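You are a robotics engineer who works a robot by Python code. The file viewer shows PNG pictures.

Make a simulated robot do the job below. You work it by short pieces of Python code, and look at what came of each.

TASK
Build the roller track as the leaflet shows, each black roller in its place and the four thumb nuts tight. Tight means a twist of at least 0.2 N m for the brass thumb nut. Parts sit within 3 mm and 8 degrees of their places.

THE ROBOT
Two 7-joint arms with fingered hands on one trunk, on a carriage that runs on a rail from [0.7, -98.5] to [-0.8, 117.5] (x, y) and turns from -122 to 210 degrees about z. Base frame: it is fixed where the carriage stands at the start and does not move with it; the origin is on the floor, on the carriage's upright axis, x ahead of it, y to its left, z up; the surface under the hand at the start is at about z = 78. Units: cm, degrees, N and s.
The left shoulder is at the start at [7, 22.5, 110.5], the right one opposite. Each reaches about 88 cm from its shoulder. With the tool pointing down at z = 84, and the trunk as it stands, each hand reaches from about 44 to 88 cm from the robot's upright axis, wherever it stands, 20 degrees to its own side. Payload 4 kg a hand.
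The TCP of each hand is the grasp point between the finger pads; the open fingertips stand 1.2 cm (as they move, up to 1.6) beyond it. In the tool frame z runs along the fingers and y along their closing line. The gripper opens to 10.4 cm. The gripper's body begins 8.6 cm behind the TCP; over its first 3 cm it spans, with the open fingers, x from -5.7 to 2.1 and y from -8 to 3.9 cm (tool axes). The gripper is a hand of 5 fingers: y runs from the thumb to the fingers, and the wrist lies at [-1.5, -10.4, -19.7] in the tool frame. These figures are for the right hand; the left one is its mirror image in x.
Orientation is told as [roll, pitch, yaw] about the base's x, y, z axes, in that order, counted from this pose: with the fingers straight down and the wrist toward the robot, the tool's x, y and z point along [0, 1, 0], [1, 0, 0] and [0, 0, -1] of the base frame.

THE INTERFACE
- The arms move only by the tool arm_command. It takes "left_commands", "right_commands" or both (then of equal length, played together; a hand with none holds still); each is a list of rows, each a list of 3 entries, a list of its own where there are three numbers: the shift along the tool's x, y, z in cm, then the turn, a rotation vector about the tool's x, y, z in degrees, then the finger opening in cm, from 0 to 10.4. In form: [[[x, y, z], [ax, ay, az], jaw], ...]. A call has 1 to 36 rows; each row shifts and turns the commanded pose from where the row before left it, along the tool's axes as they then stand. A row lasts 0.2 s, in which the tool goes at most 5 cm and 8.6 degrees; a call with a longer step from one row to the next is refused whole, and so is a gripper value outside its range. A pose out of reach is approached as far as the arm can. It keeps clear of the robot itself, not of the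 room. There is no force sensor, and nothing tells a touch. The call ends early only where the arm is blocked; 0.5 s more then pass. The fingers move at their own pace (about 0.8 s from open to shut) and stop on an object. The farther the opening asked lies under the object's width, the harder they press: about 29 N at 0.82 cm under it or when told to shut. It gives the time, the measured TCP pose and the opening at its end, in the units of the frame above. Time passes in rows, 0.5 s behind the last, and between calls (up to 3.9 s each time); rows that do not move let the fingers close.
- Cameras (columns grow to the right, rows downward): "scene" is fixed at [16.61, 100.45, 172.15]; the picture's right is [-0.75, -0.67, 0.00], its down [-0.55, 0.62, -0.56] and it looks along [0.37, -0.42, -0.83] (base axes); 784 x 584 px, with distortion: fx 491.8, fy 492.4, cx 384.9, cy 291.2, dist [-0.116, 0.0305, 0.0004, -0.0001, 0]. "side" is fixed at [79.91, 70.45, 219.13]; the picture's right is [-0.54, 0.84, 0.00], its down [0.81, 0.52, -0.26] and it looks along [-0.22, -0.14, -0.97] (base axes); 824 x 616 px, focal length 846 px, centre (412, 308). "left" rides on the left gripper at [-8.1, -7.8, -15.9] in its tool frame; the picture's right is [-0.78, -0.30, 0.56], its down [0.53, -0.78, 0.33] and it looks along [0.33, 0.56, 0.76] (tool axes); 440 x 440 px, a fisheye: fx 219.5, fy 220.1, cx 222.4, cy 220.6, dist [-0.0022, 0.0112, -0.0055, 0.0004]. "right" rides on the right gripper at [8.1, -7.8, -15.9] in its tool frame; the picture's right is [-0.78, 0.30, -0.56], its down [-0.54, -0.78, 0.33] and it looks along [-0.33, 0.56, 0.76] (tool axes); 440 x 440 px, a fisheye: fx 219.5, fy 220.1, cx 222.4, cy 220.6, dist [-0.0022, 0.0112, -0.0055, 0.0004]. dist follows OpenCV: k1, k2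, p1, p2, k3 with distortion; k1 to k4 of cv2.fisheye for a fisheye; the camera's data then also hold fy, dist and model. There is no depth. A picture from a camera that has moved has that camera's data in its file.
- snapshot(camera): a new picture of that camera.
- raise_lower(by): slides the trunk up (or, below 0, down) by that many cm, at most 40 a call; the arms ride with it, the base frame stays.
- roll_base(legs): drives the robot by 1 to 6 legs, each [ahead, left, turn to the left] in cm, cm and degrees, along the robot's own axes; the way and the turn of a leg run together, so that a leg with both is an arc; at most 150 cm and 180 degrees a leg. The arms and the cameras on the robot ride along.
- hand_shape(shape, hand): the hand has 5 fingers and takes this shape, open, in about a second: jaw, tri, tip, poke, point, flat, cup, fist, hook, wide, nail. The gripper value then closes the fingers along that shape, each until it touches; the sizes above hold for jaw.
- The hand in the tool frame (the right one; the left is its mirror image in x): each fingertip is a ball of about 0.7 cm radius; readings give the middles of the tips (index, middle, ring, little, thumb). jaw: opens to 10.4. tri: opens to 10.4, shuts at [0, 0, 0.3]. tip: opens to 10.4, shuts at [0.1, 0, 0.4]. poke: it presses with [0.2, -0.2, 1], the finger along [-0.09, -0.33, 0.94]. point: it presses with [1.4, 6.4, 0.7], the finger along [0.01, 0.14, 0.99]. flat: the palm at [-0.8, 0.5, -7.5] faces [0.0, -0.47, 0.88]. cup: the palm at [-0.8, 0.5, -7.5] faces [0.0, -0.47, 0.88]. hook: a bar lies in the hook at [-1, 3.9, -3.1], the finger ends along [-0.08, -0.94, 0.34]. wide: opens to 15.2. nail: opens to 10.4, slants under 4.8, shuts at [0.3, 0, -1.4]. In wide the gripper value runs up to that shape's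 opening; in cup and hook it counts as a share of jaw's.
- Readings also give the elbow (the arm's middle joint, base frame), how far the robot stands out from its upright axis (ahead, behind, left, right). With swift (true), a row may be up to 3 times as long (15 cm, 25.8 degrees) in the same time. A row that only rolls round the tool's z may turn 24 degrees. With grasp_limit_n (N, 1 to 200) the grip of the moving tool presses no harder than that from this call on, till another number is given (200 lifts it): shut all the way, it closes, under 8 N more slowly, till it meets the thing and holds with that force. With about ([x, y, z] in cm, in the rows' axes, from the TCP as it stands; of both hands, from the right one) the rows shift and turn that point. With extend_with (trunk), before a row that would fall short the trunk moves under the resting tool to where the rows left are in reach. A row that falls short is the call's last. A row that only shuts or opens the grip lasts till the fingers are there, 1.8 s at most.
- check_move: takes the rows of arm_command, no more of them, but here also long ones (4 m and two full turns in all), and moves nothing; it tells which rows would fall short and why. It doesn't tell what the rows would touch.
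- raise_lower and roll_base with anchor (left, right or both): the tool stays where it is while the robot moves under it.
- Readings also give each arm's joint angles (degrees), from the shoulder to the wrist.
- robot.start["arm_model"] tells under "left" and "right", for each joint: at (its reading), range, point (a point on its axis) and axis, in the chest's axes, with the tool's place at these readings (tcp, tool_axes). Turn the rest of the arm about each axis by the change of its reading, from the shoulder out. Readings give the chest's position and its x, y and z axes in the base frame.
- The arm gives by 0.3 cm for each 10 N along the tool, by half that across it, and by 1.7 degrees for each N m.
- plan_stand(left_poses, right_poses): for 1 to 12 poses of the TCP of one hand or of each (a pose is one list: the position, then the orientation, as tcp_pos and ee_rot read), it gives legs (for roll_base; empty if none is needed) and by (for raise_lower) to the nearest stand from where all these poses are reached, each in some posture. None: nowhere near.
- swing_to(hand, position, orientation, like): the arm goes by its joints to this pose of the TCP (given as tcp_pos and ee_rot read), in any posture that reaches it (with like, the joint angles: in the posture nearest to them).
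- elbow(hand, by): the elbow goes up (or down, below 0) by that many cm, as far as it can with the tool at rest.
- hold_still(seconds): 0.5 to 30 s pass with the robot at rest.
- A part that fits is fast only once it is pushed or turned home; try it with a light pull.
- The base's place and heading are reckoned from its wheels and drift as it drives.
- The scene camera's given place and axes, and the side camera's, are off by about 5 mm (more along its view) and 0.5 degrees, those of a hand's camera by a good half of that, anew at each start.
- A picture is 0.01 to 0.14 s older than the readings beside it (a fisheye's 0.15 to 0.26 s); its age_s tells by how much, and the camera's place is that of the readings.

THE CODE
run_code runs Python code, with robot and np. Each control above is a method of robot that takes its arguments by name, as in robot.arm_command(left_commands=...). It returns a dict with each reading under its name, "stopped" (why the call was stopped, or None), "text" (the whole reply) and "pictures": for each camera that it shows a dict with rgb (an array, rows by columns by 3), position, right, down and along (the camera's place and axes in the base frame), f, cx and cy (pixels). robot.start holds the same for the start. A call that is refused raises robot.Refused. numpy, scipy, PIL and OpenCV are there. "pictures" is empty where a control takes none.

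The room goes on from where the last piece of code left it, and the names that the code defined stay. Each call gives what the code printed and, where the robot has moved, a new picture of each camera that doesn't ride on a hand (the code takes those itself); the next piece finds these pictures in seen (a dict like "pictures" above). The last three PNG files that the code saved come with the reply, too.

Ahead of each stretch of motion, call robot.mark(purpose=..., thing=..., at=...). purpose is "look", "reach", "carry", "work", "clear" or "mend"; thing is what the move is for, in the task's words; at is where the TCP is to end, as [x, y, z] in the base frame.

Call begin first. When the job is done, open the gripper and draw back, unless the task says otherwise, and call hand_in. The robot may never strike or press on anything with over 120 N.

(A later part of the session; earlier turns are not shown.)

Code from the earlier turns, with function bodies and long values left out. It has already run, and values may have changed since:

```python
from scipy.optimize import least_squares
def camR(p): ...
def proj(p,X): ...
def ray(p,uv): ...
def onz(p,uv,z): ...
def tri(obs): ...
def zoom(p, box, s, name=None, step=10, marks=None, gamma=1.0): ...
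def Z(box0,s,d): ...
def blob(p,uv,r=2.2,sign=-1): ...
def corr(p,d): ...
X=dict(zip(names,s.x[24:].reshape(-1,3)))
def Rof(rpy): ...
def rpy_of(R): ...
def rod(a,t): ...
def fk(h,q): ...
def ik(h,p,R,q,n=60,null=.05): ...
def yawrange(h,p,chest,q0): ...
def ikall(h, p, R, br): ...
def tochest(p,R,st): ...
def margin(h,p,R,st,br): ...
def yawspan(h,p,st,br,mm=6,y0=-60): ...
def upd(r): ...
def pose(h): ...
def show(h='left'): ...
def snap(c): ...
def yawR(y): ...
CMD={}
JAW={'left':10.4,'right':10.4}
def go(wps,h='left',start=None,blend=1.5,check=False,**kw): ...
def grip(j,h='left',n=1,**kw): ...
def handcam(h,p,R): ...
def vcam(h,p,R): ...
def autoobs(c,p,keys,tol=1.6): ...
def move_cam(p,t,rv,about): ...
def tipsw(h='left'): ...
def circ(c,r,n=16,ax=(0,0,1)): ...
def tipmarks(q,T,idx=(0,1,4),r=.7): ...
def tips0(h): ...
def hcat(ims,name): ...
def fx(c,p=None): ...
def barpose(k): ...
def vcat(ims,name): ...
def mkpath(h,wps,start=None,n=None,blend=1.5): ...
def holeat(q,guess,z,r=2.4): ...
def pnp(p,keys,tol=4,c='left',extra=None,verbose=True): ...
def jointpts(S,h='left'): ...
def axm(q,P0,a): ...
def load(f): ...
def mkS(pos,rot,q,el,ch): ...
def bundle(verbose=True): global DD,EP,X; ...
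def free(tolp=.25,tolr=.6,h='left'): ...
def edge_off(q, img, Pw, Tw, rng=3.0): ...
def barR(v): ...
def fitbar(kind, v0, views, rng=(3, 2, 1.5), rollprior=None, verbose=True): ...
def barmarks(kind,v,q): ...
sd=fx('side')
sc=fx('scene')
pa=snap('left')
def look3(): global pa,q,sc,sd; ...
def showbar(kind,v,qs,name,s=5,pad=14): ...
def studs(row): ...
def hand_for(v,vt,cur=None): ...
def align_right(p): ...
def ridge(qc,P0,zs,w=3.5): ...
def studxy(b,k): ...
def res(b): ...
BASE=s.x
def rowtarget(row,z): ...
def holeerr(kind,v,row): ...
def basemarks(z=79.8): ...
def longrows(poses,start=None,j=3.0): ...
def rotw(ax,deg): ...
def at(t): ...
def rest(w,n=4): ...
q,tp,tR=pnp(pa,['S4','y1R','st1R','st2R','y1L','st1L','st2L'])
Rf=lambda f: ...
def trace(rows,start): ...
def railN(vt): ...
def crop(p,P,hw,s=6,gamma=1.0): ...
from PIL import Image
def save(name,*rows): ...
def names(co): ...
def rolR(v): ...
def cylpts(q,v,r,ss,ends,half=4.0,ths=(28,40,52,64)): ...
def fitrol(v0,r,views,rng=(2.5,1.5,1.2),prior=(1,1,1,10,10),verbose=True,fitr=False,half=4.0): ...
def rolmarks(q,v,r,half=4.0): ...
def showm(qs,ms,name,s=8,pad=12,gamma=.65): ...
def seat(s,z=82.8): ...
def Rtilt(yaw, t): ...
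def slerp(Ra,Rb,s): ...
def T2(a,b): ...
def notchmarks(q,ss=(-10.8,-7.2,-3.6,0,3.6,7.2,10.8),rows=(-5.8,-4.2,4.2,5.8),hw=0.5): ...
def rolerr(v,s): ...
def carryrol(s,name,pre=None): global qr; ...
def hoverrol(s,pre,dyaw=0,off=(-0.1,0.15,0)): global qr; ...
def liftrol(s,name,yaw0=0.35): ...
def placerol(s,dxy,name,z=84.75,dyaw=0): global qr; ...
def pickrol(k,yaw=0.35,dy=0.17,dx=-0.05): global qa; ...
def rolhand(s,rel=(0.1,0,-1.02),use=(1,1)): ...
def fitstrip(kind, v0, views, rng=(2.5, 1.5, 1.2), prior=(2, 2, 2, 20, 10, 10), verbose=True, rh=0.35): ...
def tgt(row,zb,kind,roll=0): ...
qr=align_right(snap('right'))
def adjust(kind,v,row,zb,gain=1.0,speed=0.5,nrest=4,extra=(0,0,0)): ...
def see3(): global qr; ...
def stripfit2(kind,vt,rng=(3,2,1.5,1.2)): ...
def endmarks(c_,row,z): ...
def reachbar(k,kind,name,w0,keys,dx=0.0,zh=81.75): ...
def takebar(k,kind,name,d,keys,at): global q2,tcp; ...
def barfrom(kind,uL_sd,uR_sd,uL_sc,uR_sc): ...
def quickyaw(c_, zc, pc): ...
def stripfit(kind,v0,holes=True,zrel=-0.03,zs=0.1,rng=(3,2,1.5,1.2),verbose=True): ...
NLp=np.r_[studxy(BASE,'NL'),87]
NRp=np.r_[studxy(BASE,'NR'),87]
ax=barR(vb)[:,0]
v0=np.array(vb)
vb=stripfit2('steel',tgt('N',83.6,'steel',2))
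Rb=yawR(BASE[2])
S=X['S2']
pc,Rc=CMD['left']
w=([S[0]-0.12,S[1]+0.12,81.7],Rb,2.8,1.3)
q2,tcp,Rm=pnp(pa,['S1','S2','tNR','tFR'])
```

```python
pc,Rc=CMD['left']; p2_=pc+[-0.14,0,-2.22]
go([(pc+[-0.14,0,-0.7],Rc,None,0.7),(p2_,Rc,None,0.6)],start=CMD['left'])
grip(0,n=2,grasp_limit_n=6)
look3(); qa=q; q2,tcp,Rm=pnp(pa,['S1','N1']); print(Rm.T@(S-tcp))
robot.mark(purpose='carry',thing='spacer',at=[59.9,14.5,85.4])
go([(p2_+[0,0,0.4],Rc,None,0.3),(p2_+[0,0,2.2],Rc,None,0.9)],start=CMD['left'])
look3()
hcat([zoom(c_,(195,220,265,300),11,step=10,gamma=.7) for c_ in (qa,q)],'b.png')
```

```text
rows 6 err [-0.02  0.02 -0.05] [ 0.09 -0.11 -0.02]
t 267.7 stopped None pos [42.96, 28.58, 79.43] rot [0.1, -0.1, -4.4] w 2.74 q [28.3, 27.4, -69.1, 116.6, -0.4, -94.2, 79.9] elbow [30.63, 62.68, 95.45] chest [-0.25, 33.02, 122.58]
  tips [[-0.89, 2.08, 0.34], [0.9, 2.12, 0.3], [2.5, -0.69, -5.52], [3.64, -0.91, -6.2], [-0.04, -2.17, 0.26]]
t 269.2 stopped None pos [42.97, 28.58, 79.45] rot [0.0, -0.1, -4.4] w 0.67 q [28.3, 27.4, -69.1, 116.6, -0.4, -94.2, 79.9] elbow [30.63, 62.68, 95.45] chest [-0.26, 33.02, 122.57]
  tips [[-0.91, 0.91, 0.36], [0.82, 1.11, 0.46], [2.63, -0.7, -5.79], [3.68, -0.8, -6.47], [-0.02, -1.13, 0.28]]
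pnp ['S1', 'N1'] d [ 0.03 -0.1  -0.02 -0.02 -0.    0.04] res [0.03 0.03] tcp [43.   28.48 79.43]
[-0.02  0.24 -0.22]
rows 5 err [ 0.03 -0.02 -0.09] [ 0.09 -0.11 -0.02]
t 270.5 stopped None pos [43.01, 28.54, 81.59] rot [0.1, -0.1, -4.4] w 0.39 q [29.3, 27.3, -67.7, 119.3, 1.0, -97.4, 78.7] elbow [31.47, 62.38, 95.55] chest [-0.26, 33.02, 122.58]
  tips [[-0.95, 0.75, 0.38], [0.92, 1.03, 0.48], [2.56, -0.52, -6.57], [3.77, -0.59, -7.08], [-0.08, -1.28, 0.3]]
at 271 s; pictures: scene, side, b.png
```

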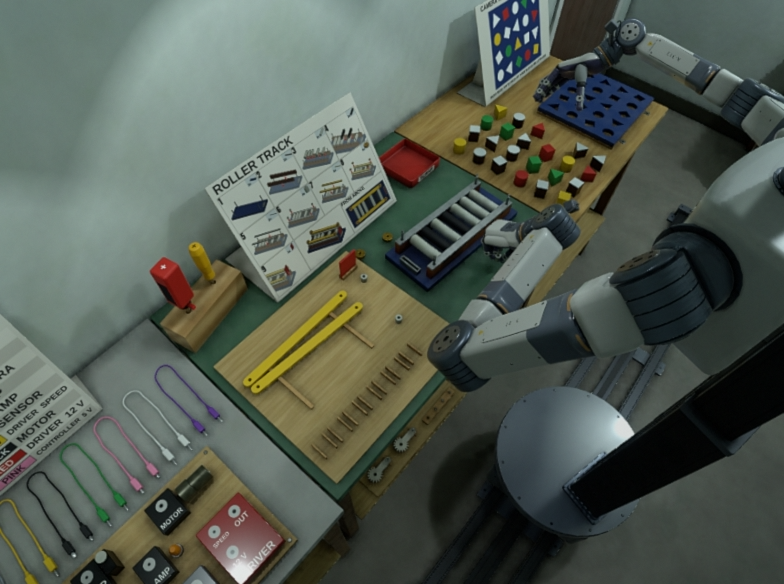

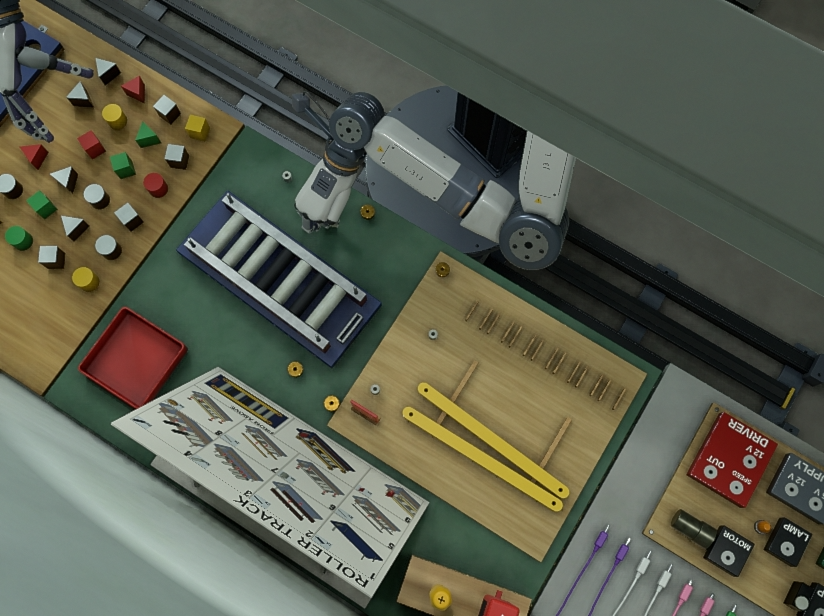

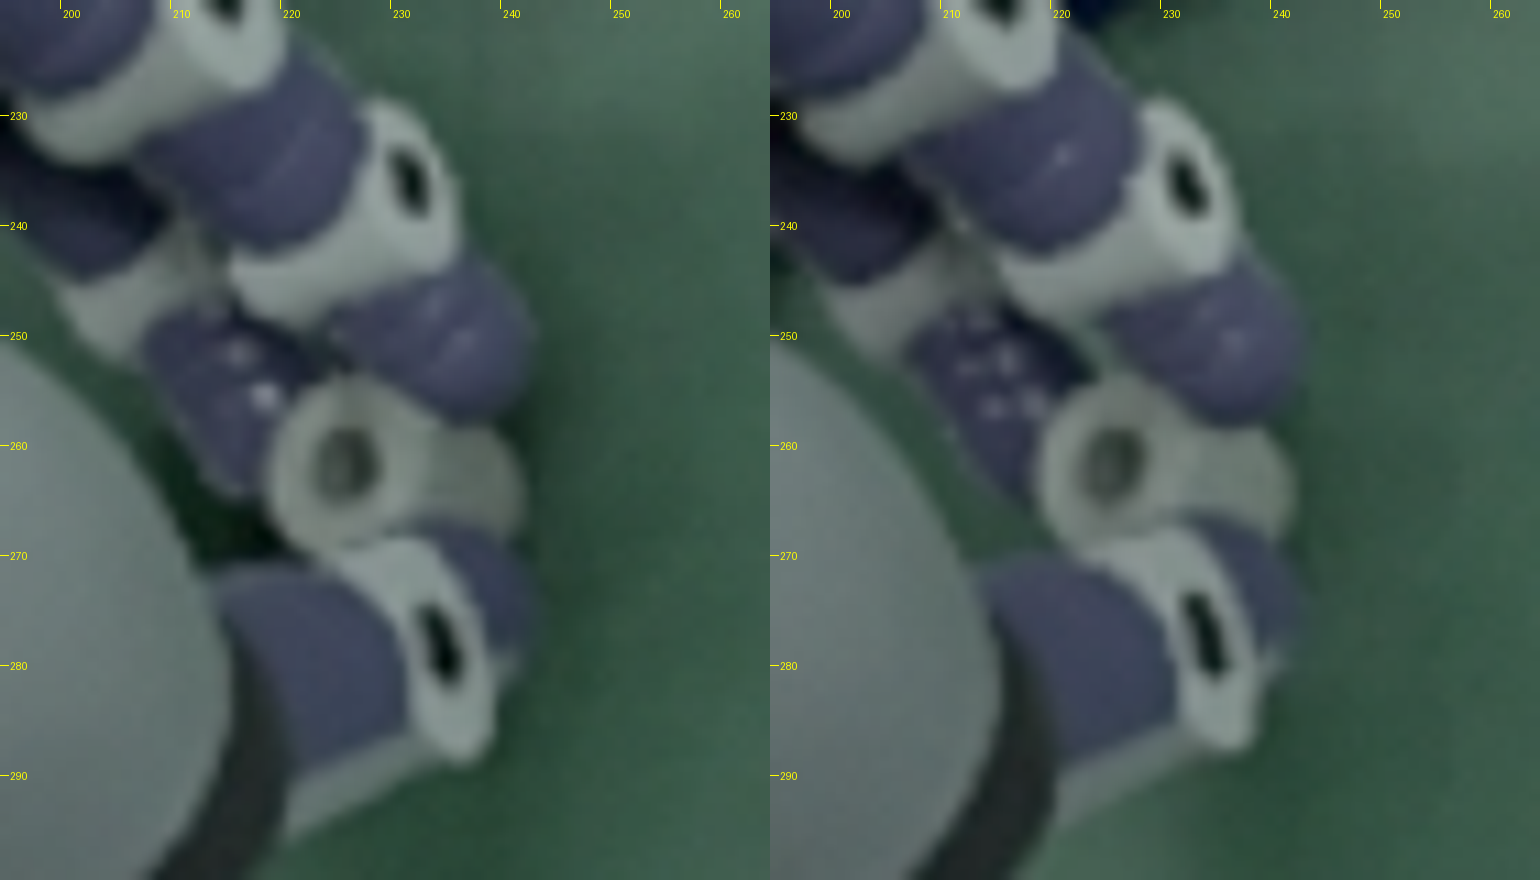

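```python
def intool(q,uv,zt):
    p_,R_=pose('left'); o=R_.T@(q['position']-p_); d=R_.T@ray(q,uv); return o+d*(zt-o[2])/d[2]
def camtool():
    # calibrated hand camera in the tool frame, free of reading noise
    return CT
p_,R_=pose('left'); print(R_.T@(q['position']-p_), R_.T@q['along'])
hb=blob(q,(225.5,261.8),4.5); sp=intool(q,hb,-0.2); print(hb,sp)
def stud(k,z=86.87): return np.r_[studxy(BASE,k),z]
pc,Rc=CMD['left']; pt=stud('FR',87.4+1.6)-Rb@sp+[0,0.1,0]; print(pt)
w=(pt,Rb,None,1.0)
go([(pc+[1,-1,7],Rb,None,3),(pt+[-1.5,1,1.2],Rb,None,4),w]+rest(w,5),start=CMD['left'])
see3()
def spmarks(c_,top,h=1.6,r=0.78): return proj(c_,np.array([top+[r*np.cos(a),r*np.sin(a),-z] for z in (0,h) for a in np.radians(np.arange(0,360,45))]+[top]))
def studmarks(c_,k): return proj(c_,np.array([stud(k,z) for z in (86.87,85.8,83.9)]))
top=pose('left')[0]+pose('left')[1]@sp
showm([q,qr,sd],[np.vstack([spmarks(c_,top),studmarks(c_,'FR')]) for c_ in (q,qr,sd)],'a.png',s=14,pad=14)
zoom(q,(130,130,440,400),4,'b.png',step=50,gamma=.8)
```

```text
[ -7.97  -7.7  -16.34] [0.33 0.56 0.76]
[225.93 261.63] [ 0.12  0.15 -0.2 ]
[59.83 14.46 88.8 ]
rows 13 err [0.05 0.09 0.11] [ 0.09 -0.11 -0.02]
t 273.2 stopped None pos [59.88, 14.55, 88.91] rot [0.1, -0.1, -4.4] w 0.39 q [52.6, 4.0, -59.9, 77.9, 12.4, -88.4, 65.4] elbow [39.34, 46.32, 102.89] chest [-0.26, 33.02, 122.54]
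  tips [[-0.95, 0.75, 0.38], [0.92, 1.03, 0.48], [2.46, -0.35, -6.61], [3.77, -0.59, -7.08], [-0.08, -1.28, 0.3]]
right shift [[-0.3499999940395355, -0.009999999776482582], [-0.6000000238418579, 0.07999999821186066], [-0.6899999976158142, 0.10000000149011612]]
at 273 s; pictures: scene, side, a.png, b.png
```

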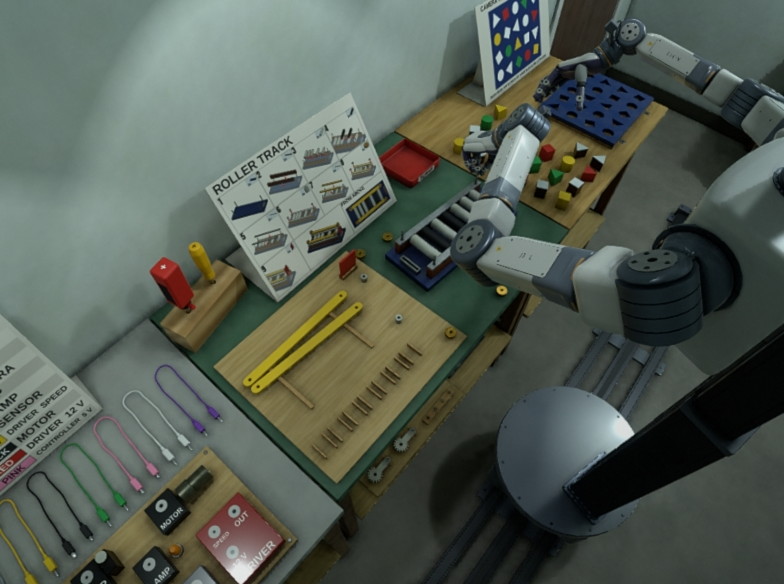

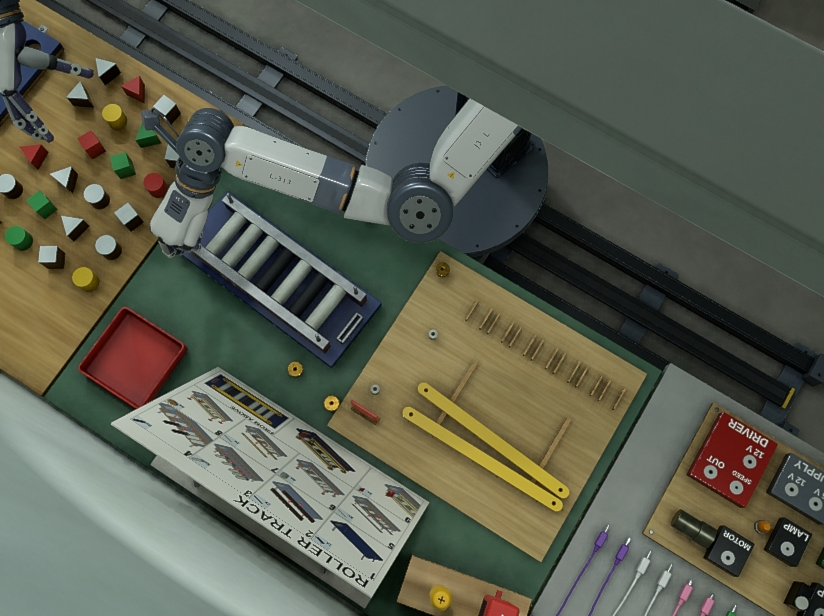

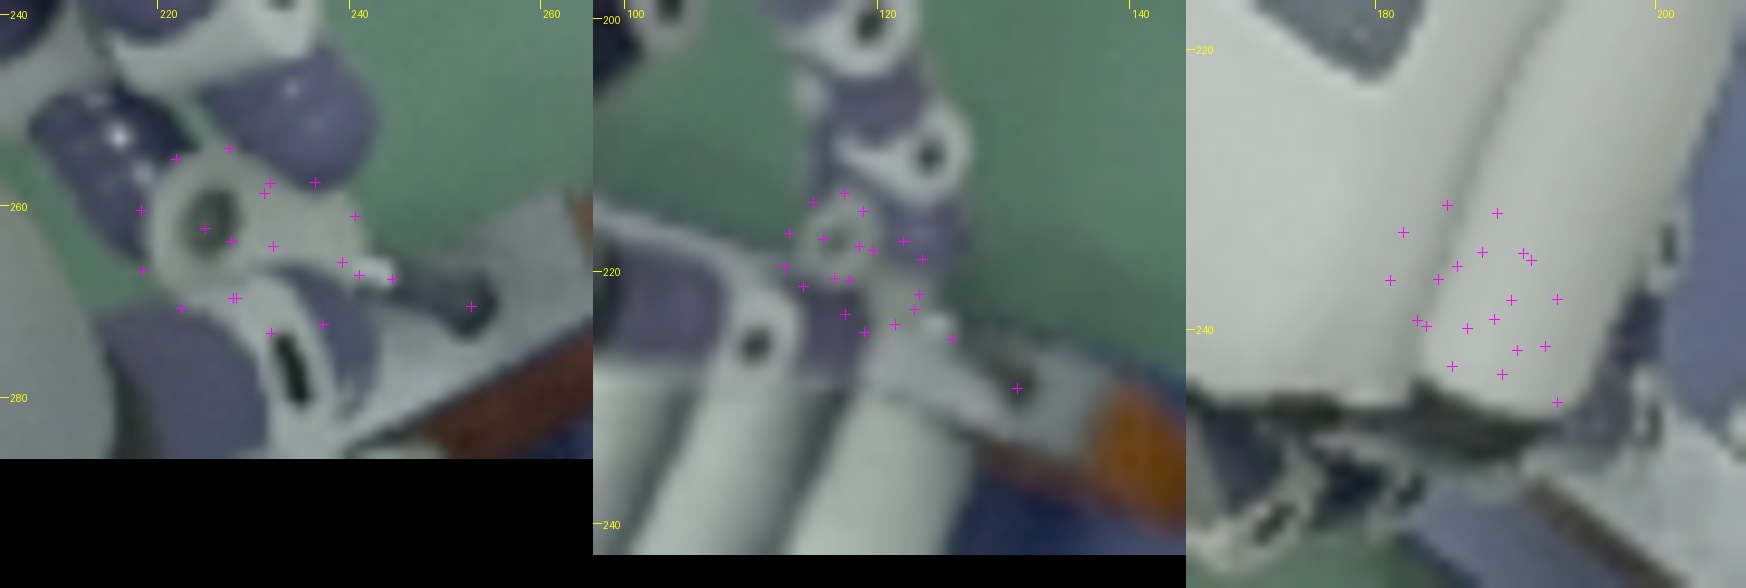

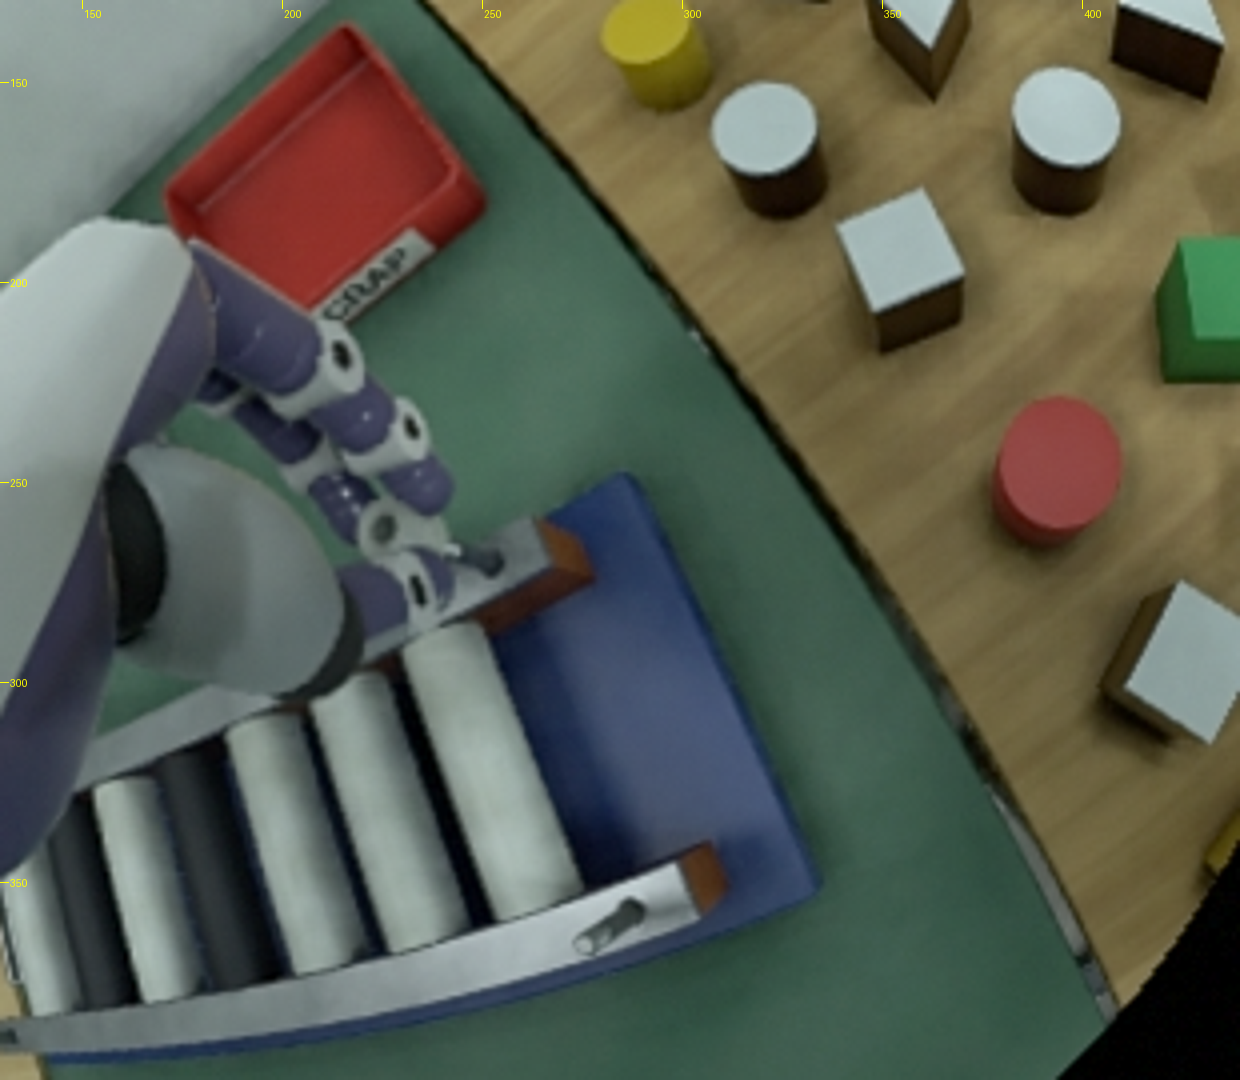

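```python
def vcyl(q,c,r,zs,rimz=None,rimr=None,ths=(-75,-50,-25,0,25,50,75),sides=(1,-1)):
    d=q['position'][:2]-c[:2]; n=np.r_[d/np.linalg.norm(d),0]; b=np.cross([0,0,1],n); P=[];Tn=[]
    for sg in sides:
        for z in zs: P.append(np.r_[c[:2],z]+sg*r*b); Tn.append([0,0,1])
    if rimz is not None:
        for th in np.radians(ths): P.append(np.r_[c[:2],rimz]+rimr*(np.cos(th)*n+np.sin(th)*b)); Tn.append(-np.sin(th)*n+np.cos(th)*b)
    return np.array(P),np.array(Tn,float)
def fitcam(q,items,blobs=(),rng=(2.5,1.5,1.2),sig=(.15,.15,.15,.15,.15,.15),verbose=True):
    tcp=pose('left')[0]; v=np.zeros(6); img=q['rgb'].astype(np.float32)
    for it,rg in enumerate(rng):
        qq=move_cam(q,v[:3],v[3:],tcp); obs=[]
        for P,Tn in items:
            uv,n,ok=edge_off(qq,img,P,Tn,rg); obs.append((P[ok],uv[ok],n[ok]))
        def res(v):
            qq=move_cam(q,v[:3],v[3:],tcp); return np.concatenate([((proj(qq,P)-uv)*n).sum(1)/.4 for P,uv,n in obs if len(P)]+[(proj(qq,P)-uv)/.25 for P,uv in blobs]+[v/sig])
        v=least_squares(res,v,loss='cauchy' if it else 'soft_l1').x
    qq=move_cam(q,v[:3],v[3:],tcp)
    if verbose: print('cam',v.round(2),[(len(P),round(float(np.median(abs(((proj(qq,P)-uv)*n).sum(1)))),2)) for P,uv,n in obs if len(P)])
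    return qq
ZS=83.9
def studitem(q,k,zs=(84.5,84.9,85.3),z0=None): return vcyl(q,stud(k),0.29,zs,z0 or ZS,0.35)
def camrel(q,uv,dz):
    # the point seen at uv that lies dz below the camera (along the tool's z)
    d=ray(q,uv); return q['position']+d*dz/(d@pose('left')[1][:,2])
qq=fitcam(q,[studitem(q,'FR'),studitem(q,'NR')])
hb=blob(q,(225.7,261.7),4.5); P1=camrel(qq,hb,16.14); hr=blob(qr,(116.7,217.7),2.3); print(hb,hr)
print('hand cam',(P1-stud('FR',0)).round(2)); P2,e=tri([(qq,hb),(qr,hr)]); print('both',(P2-stud('FR',0)).round(2),e); print('right at z',(onz(qr,hr,P1[2])-stud('FR',0)).round(2))
showm([qq,qq],[np.vstack([spmarks(qq,P1),studmarks(qq,'FR')]),studmarks(qq,'NR')],'a.png',s=14,pad=14)
```

```text
cam [-0.03 -0.04  0.08 -0.    0.04 -0.28] [(13, 0.13), (13, 0.12)]
[225.79 261.67] [116.7  217.67]
hand cam [ 0.06  0.08 89.13]
both [ 0.15  0.17 88.91] [array([0.2, 0.2]), array([-0. , -0.1])]
right at z [ 0.04 -0.08 89.13]
at 273 s; pictures: a.png
```

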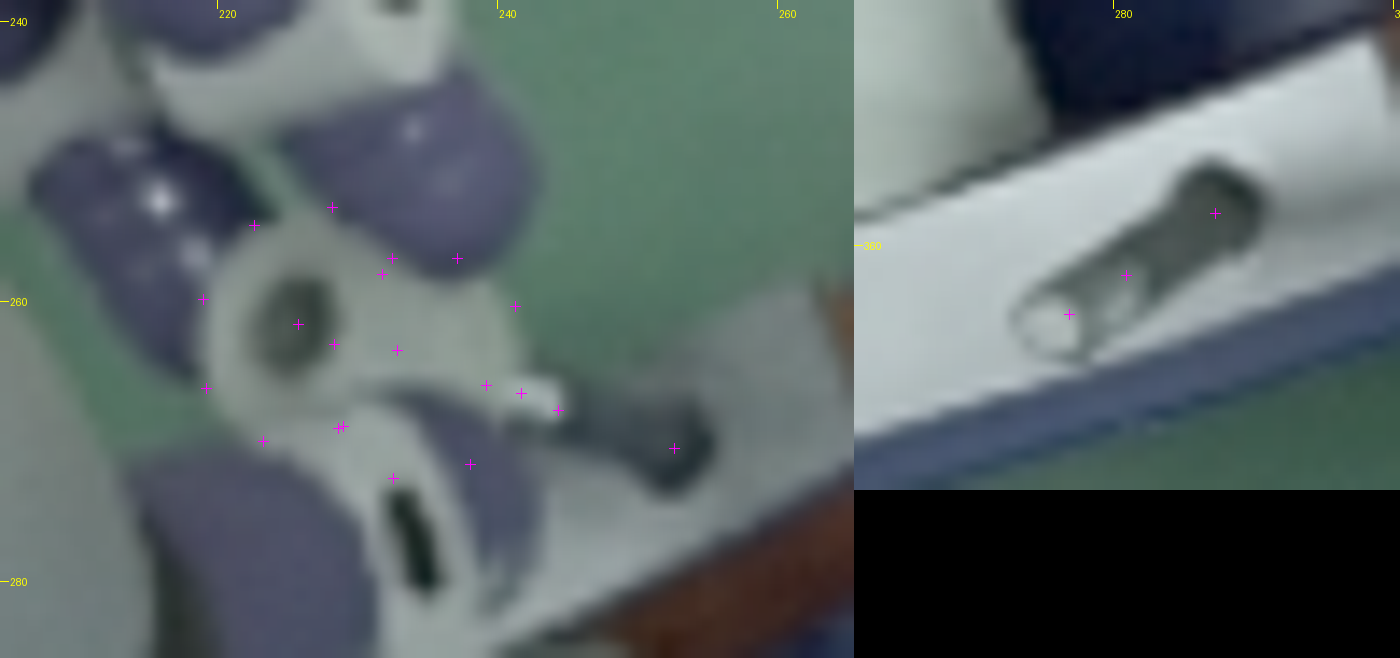

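```python
import inspect
print(list(X.keys())); print(ZS, sp)
r_=see3()
print(type(r_))
save('a.png',[crop(q,[59.9,14.5,87.5],60,5,.7),crop(qr,[59.9,14.5,87.5],60,5,.7)],[crop(sc,[59.9,14.5,87.5],30,10,.7),crop(sd,[59.9,14.5,87.5],30,10,.7)])
Image.fromarray(sd['rgb']).save('b.png')
```

```text
['N1', 'N2', 'N3', 'N4', 'S1', 'S2', 'S3', 'S4', 'bFL', 'bNL', 'bNR', 'cFL', 'cFR', 'cNL', 'cNR', 'fFL', 'fFR', 'fNL', 'fNR', 'r1L', 'r1R', 'r2L', 'r2R', 'st1L', 'st1R', 'st2L', 'st2R', 'tFL', 'tFR', 'tNL', 'tNR', 'y1L', 'y1R', 'y2L', 'y2R']
83.9 [ 0.12  0.15 -0.2 ]
right shift [[-0.3700000047683716, -0.029999999329447746], [-0.6100000143051147, 0.07999999821186066], [-0.6899999976158142, 0.09000000357627869]]
<class 'NoneType'>
at 273 s; pictures: a.png, b.png
```

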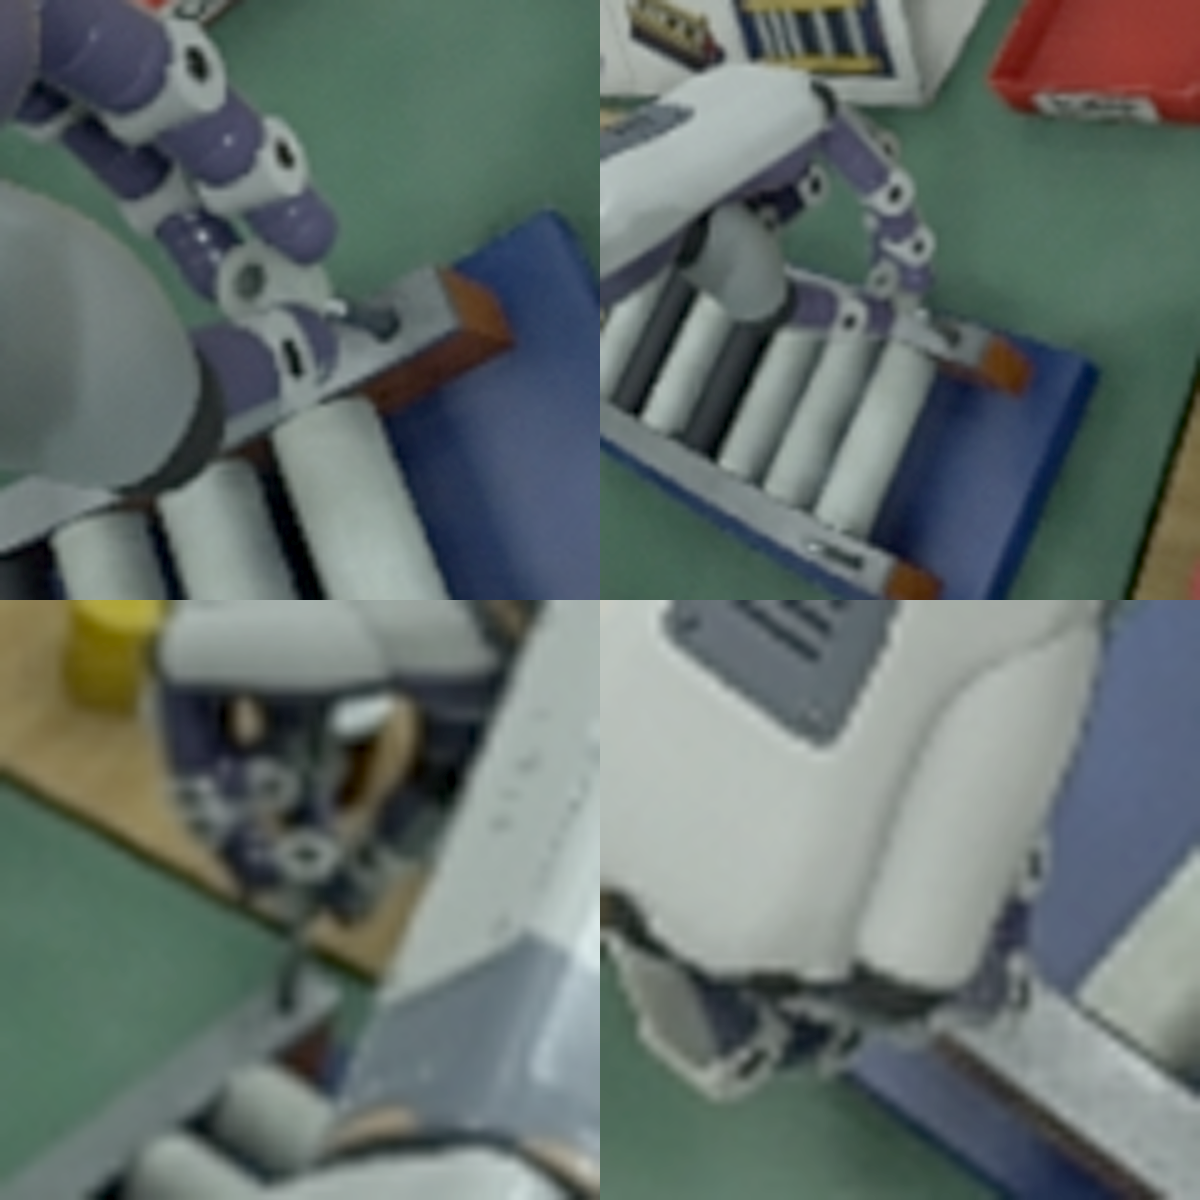

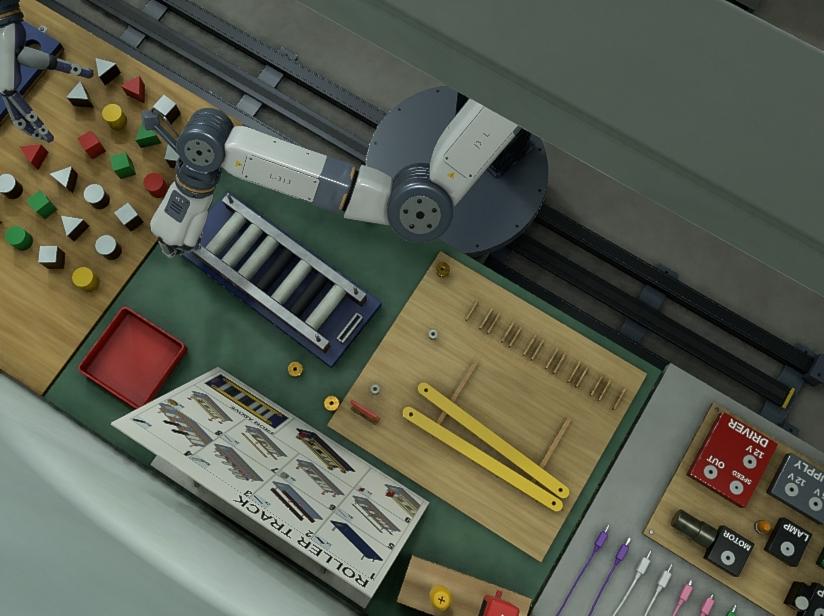

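```python
robot.mark(purpose='carry',thing='spacer',at=[59.76,14.39,85.3])
p0=np.array([59.77,14.39,88.5]); p1=np.array([59.77,14.39,87.5])
go([(p0,Rb,0,.3),(p1,Rb,0,.3)]+rest((p1,Rb,0),2),start=CMD['left'],blend=0.1)
see3()
save('a.png',[crop(q,[59.9,14.5,86.5],40,7,.7),crop(qr,[59.9,14.5,86.5],40,7,.7)],[crop(sc,[59.9,14.5,86.5],20,14,.7)])
print(blob(q,(225.8,261.7),3.5))
```

```text
rows 6 err [ 0.05 -0.04 -0.11] [ 0.09 -0.11 -0.02]
t 274.9 stopped None pos [59.82, 14.35, 87.39] rot [0.1, -0.1, -4.4] w 0.58 q [51.5, 3.8, -60.4, 76.9, 11.5, -86.8, 65.9] elbow [38.93, 46.59, 102.05] chest [-0.26, 33.02, 122.54]
  tips [[-0.95, 0.75, 0.38], [0.89, 1.01, 0.33], [2.54, -0.54, -6.44], [3.75, -0.64, -6.85], [-0.06, -1.28, 0.36]]
right shift [[-0.3499999940395355, -0.029999999329447746], [-0.5899999737739563, 0.029999999329447746], [-0.6800000071525574, 0.05000000074505806]]
[226.03 261.86]
at 275 s; pictures: scene, side, a.png
```

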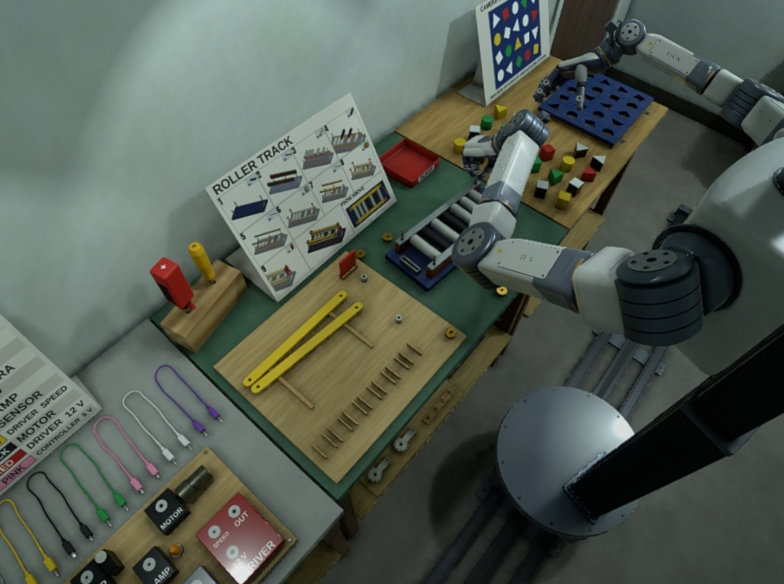

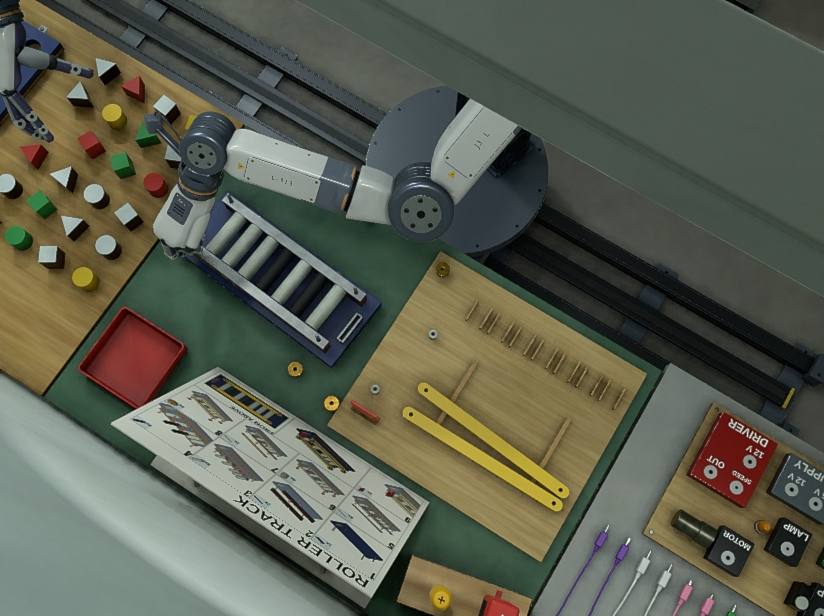

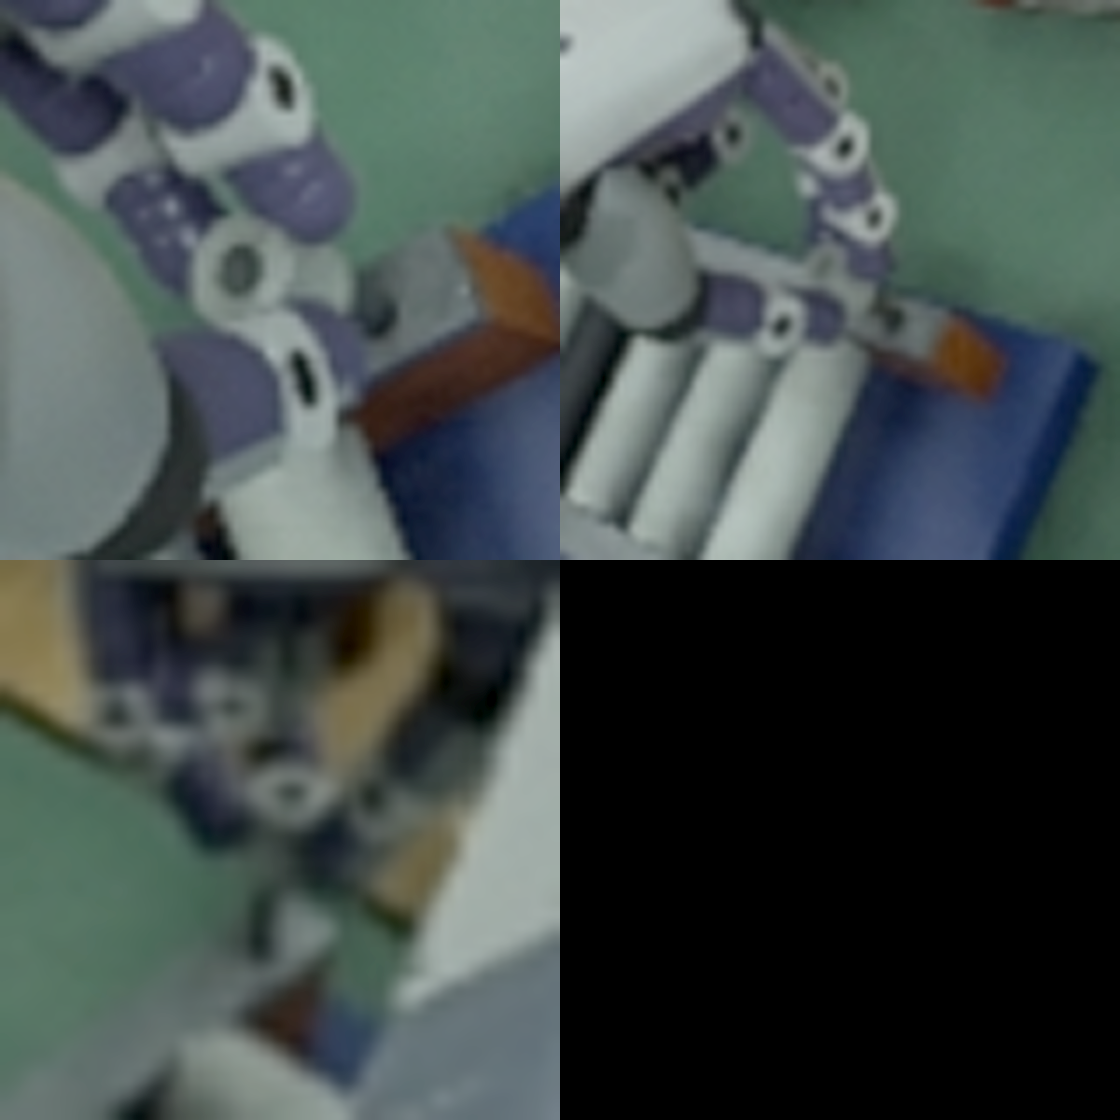

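```python
c0=np.array([59.77,14.39,0])
w=[(c0+[0.06*np.cos(a),0.06*np.sin(a),z],Rb,0,.5) for a,z in zip(np.radians([0,120,240,360]),[87.3,87.15,87.0,86.85])]
p1=c0+[0,0,86.6]
go(w+[(p1,Rb,0,.3)]+rest((p1,Rb,0),2),start=CMD['left'],blend=0.0)
see3()
save('a.png',[crop(q,[59.9,14.5,86],40,7,.7),crop(qr,[59.9,14.5,86],40,7,.7)])
print(blob(q,(225.8,261.7),3.5))
```

```text
rows 4 err [ 0.13 -0.03  0.01] [ 0.09 -0.11 -0.02]
t 275.8 stopped None pos [59.9, 14.36, 86.61] rot [0.1, -0.1, -4.4] w 0.55 q [50.9, 3.6, -60.6, 75.9, 11.0, -85.7, 66.1] elbow [38.74, 46.12, 101.75] chest [-0.26, 33.02, 122.54]
  tips [[-0.95, 0.75, 0.38], [0.87, 1.11, 0.36], [2.52, -0.51, -6.27], [3.7, -0.7, -6.9], [0.03, -1.18, 0.31]]
right shift [[-0.3400000035762787, -0.019999999552965164], [-0.49000000953674316, 0.029999999329447746], [-0.6299999952316284, 0.05000000074505806]]
[225.86 260.99]
at 276 s; pictures: scene, side, a.png
```

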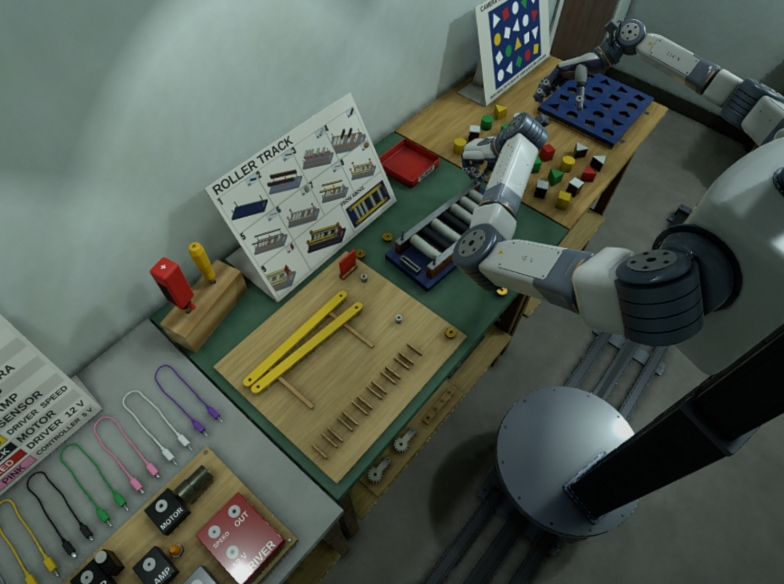

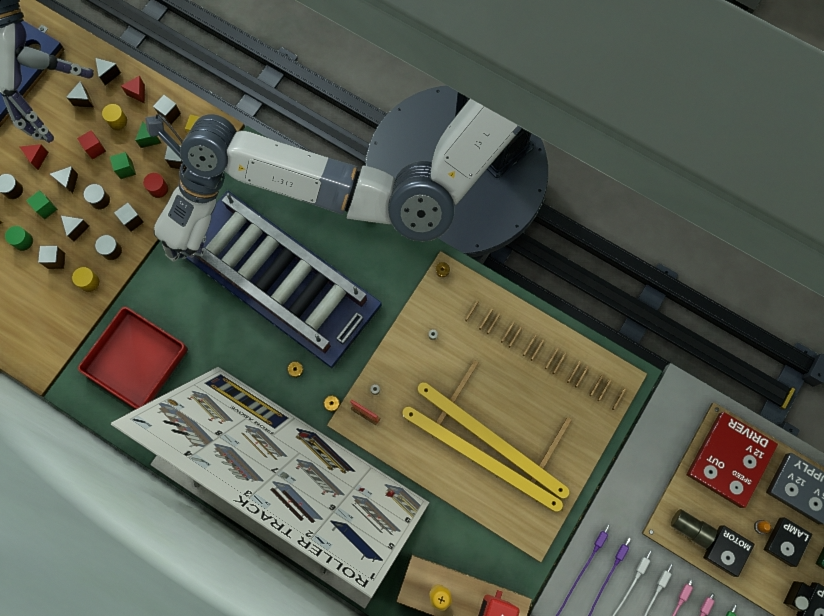

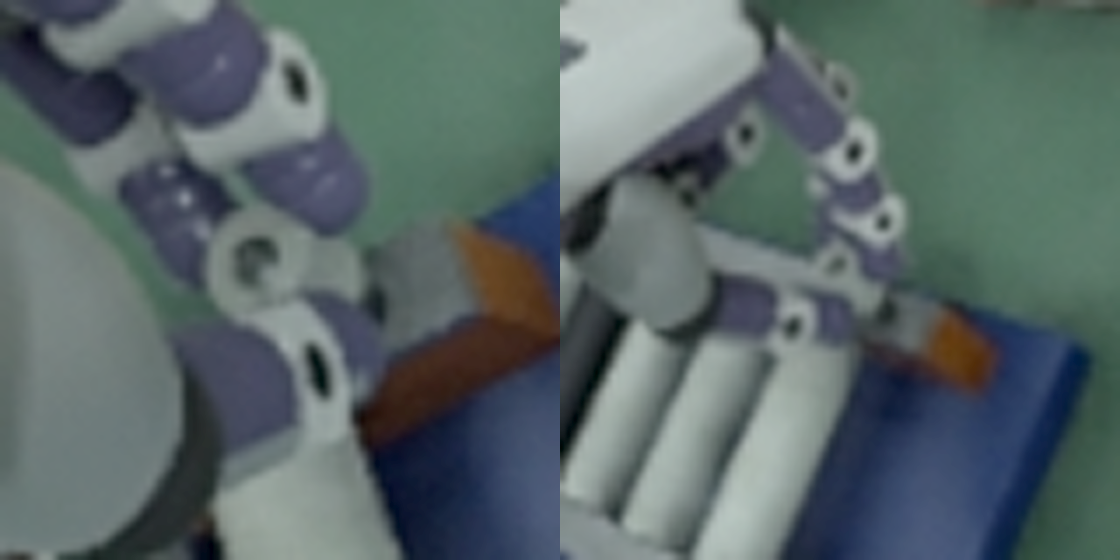

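```python
p1=np.array([59.79,14.39,85.42])
go([(p1,Rb,0,.5)],start=CMD['left'],blend=0.0)
robot.mark(purpose='clear',thing='spacer',at=[59.79,14.39,89.5])
grip(2.8)
S1=X['S1']; print(S1)
ty=Rb[:,1]; tx=Rb[:,0]
h=S1-0.12*ty-0.05*tx+[0,0,2.2]
robot.mark(purpose='reach',thing='spacer',at=(S1-[0,0,.15]).tolist())
w=(h,Rb,2.8,1.5)
go([(np.array([59.79,14.39,90.0]),Rb,2.8,2.0),(np.array([43.5,18.0,90.0]),Rb,2.8,4.5),(h+[0,0,4],Rb,2.8,3),w]+rest(w,3),start=CMD['left'],blend=2)
see3()
save('a.png',[crop(q,S1,50,6,.7),crop(qr,[59.9,14.5,85],30,10,.7)],[crop(sd,[59.9,14.5,85],25,12,.7),crop(sc,[59.9,14.5,85],25,12,.7)])
Image.fromarray(q['rgb']).resize((880,880)).save('b.png')
print(proj(q,S1), blob(q,proj(q,S1),3.5))
```

```text
rows 3 err [-0.02 -0.02 -0.08] [ 0.    0.   -0.02]
t 276.7 stopped None pos [59.77, 14.37, 85.34] rot [0.0, 0.0, -4.4] w 0.47 q [50.0, 3.6, -61.0, 74.9, 10.3, -84.2, 66.4] elbow [38.24, 46.76, 101.3] chest [-0.26, 33.03, 122.54]
  tips [[-0.95, 0.75, 0.38], [0.87, 1.11, 0.36], [2.54, -0.49, -6.37], [3.7, -0.64, -6.84], [0.03, -1.18, 0.31]]
t 278.2 stopped None pos [59.8, 14.39, 85.37] rot [0.0, -0.1, -4.4] w 2.71 q [50.1, 3.6, -61.0, 75.0, 10.3, -84.2, 66.4] elbow [38.29, 46.37, 101.21] chest [-0.26, 33.02, 122.54]
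  tips [[-0.95, 2.11, 0.39], [0.82, 2.08, 0.42], [2.45, -0.76, -5.62], [3.66, -0.82, -6.2], [0.01, -2.24, 0.27]]
[39.68 18.79 79.66]
rows 14 err [ 0.02  0.11 -0.03] [ 0.09 -0.11 -0.02]
t 281.2 stopped None pos [39.58, 18.86, 81.83] rot [0.1, -0.1, -4.4] w 2.71 q [34.3, 10.8, -74.9, 109.0, -1.2, -104.2, 83.5] elbow [32.24, 52.0, 94.81] chest [-0.16, 32.94, 122.34]
  tips [[-0.95, 2.11, 0.39], [0.82, 2.08, 0.42], [2.45, -0.76, -5.62], [3.73, -0.82, -6.21], [0.01, -2.24, 0.27]]
right shift [[-0.36000001430511475, -0.03999999910593033], [-0.5400000214576721, -0.05999999865889549], [-0.6399999856948853, 0.05000000074505806]]
[241.3  266.63] [241.77 265.73]
at 281 s; pictures: scene, side, a.png, b.png
```

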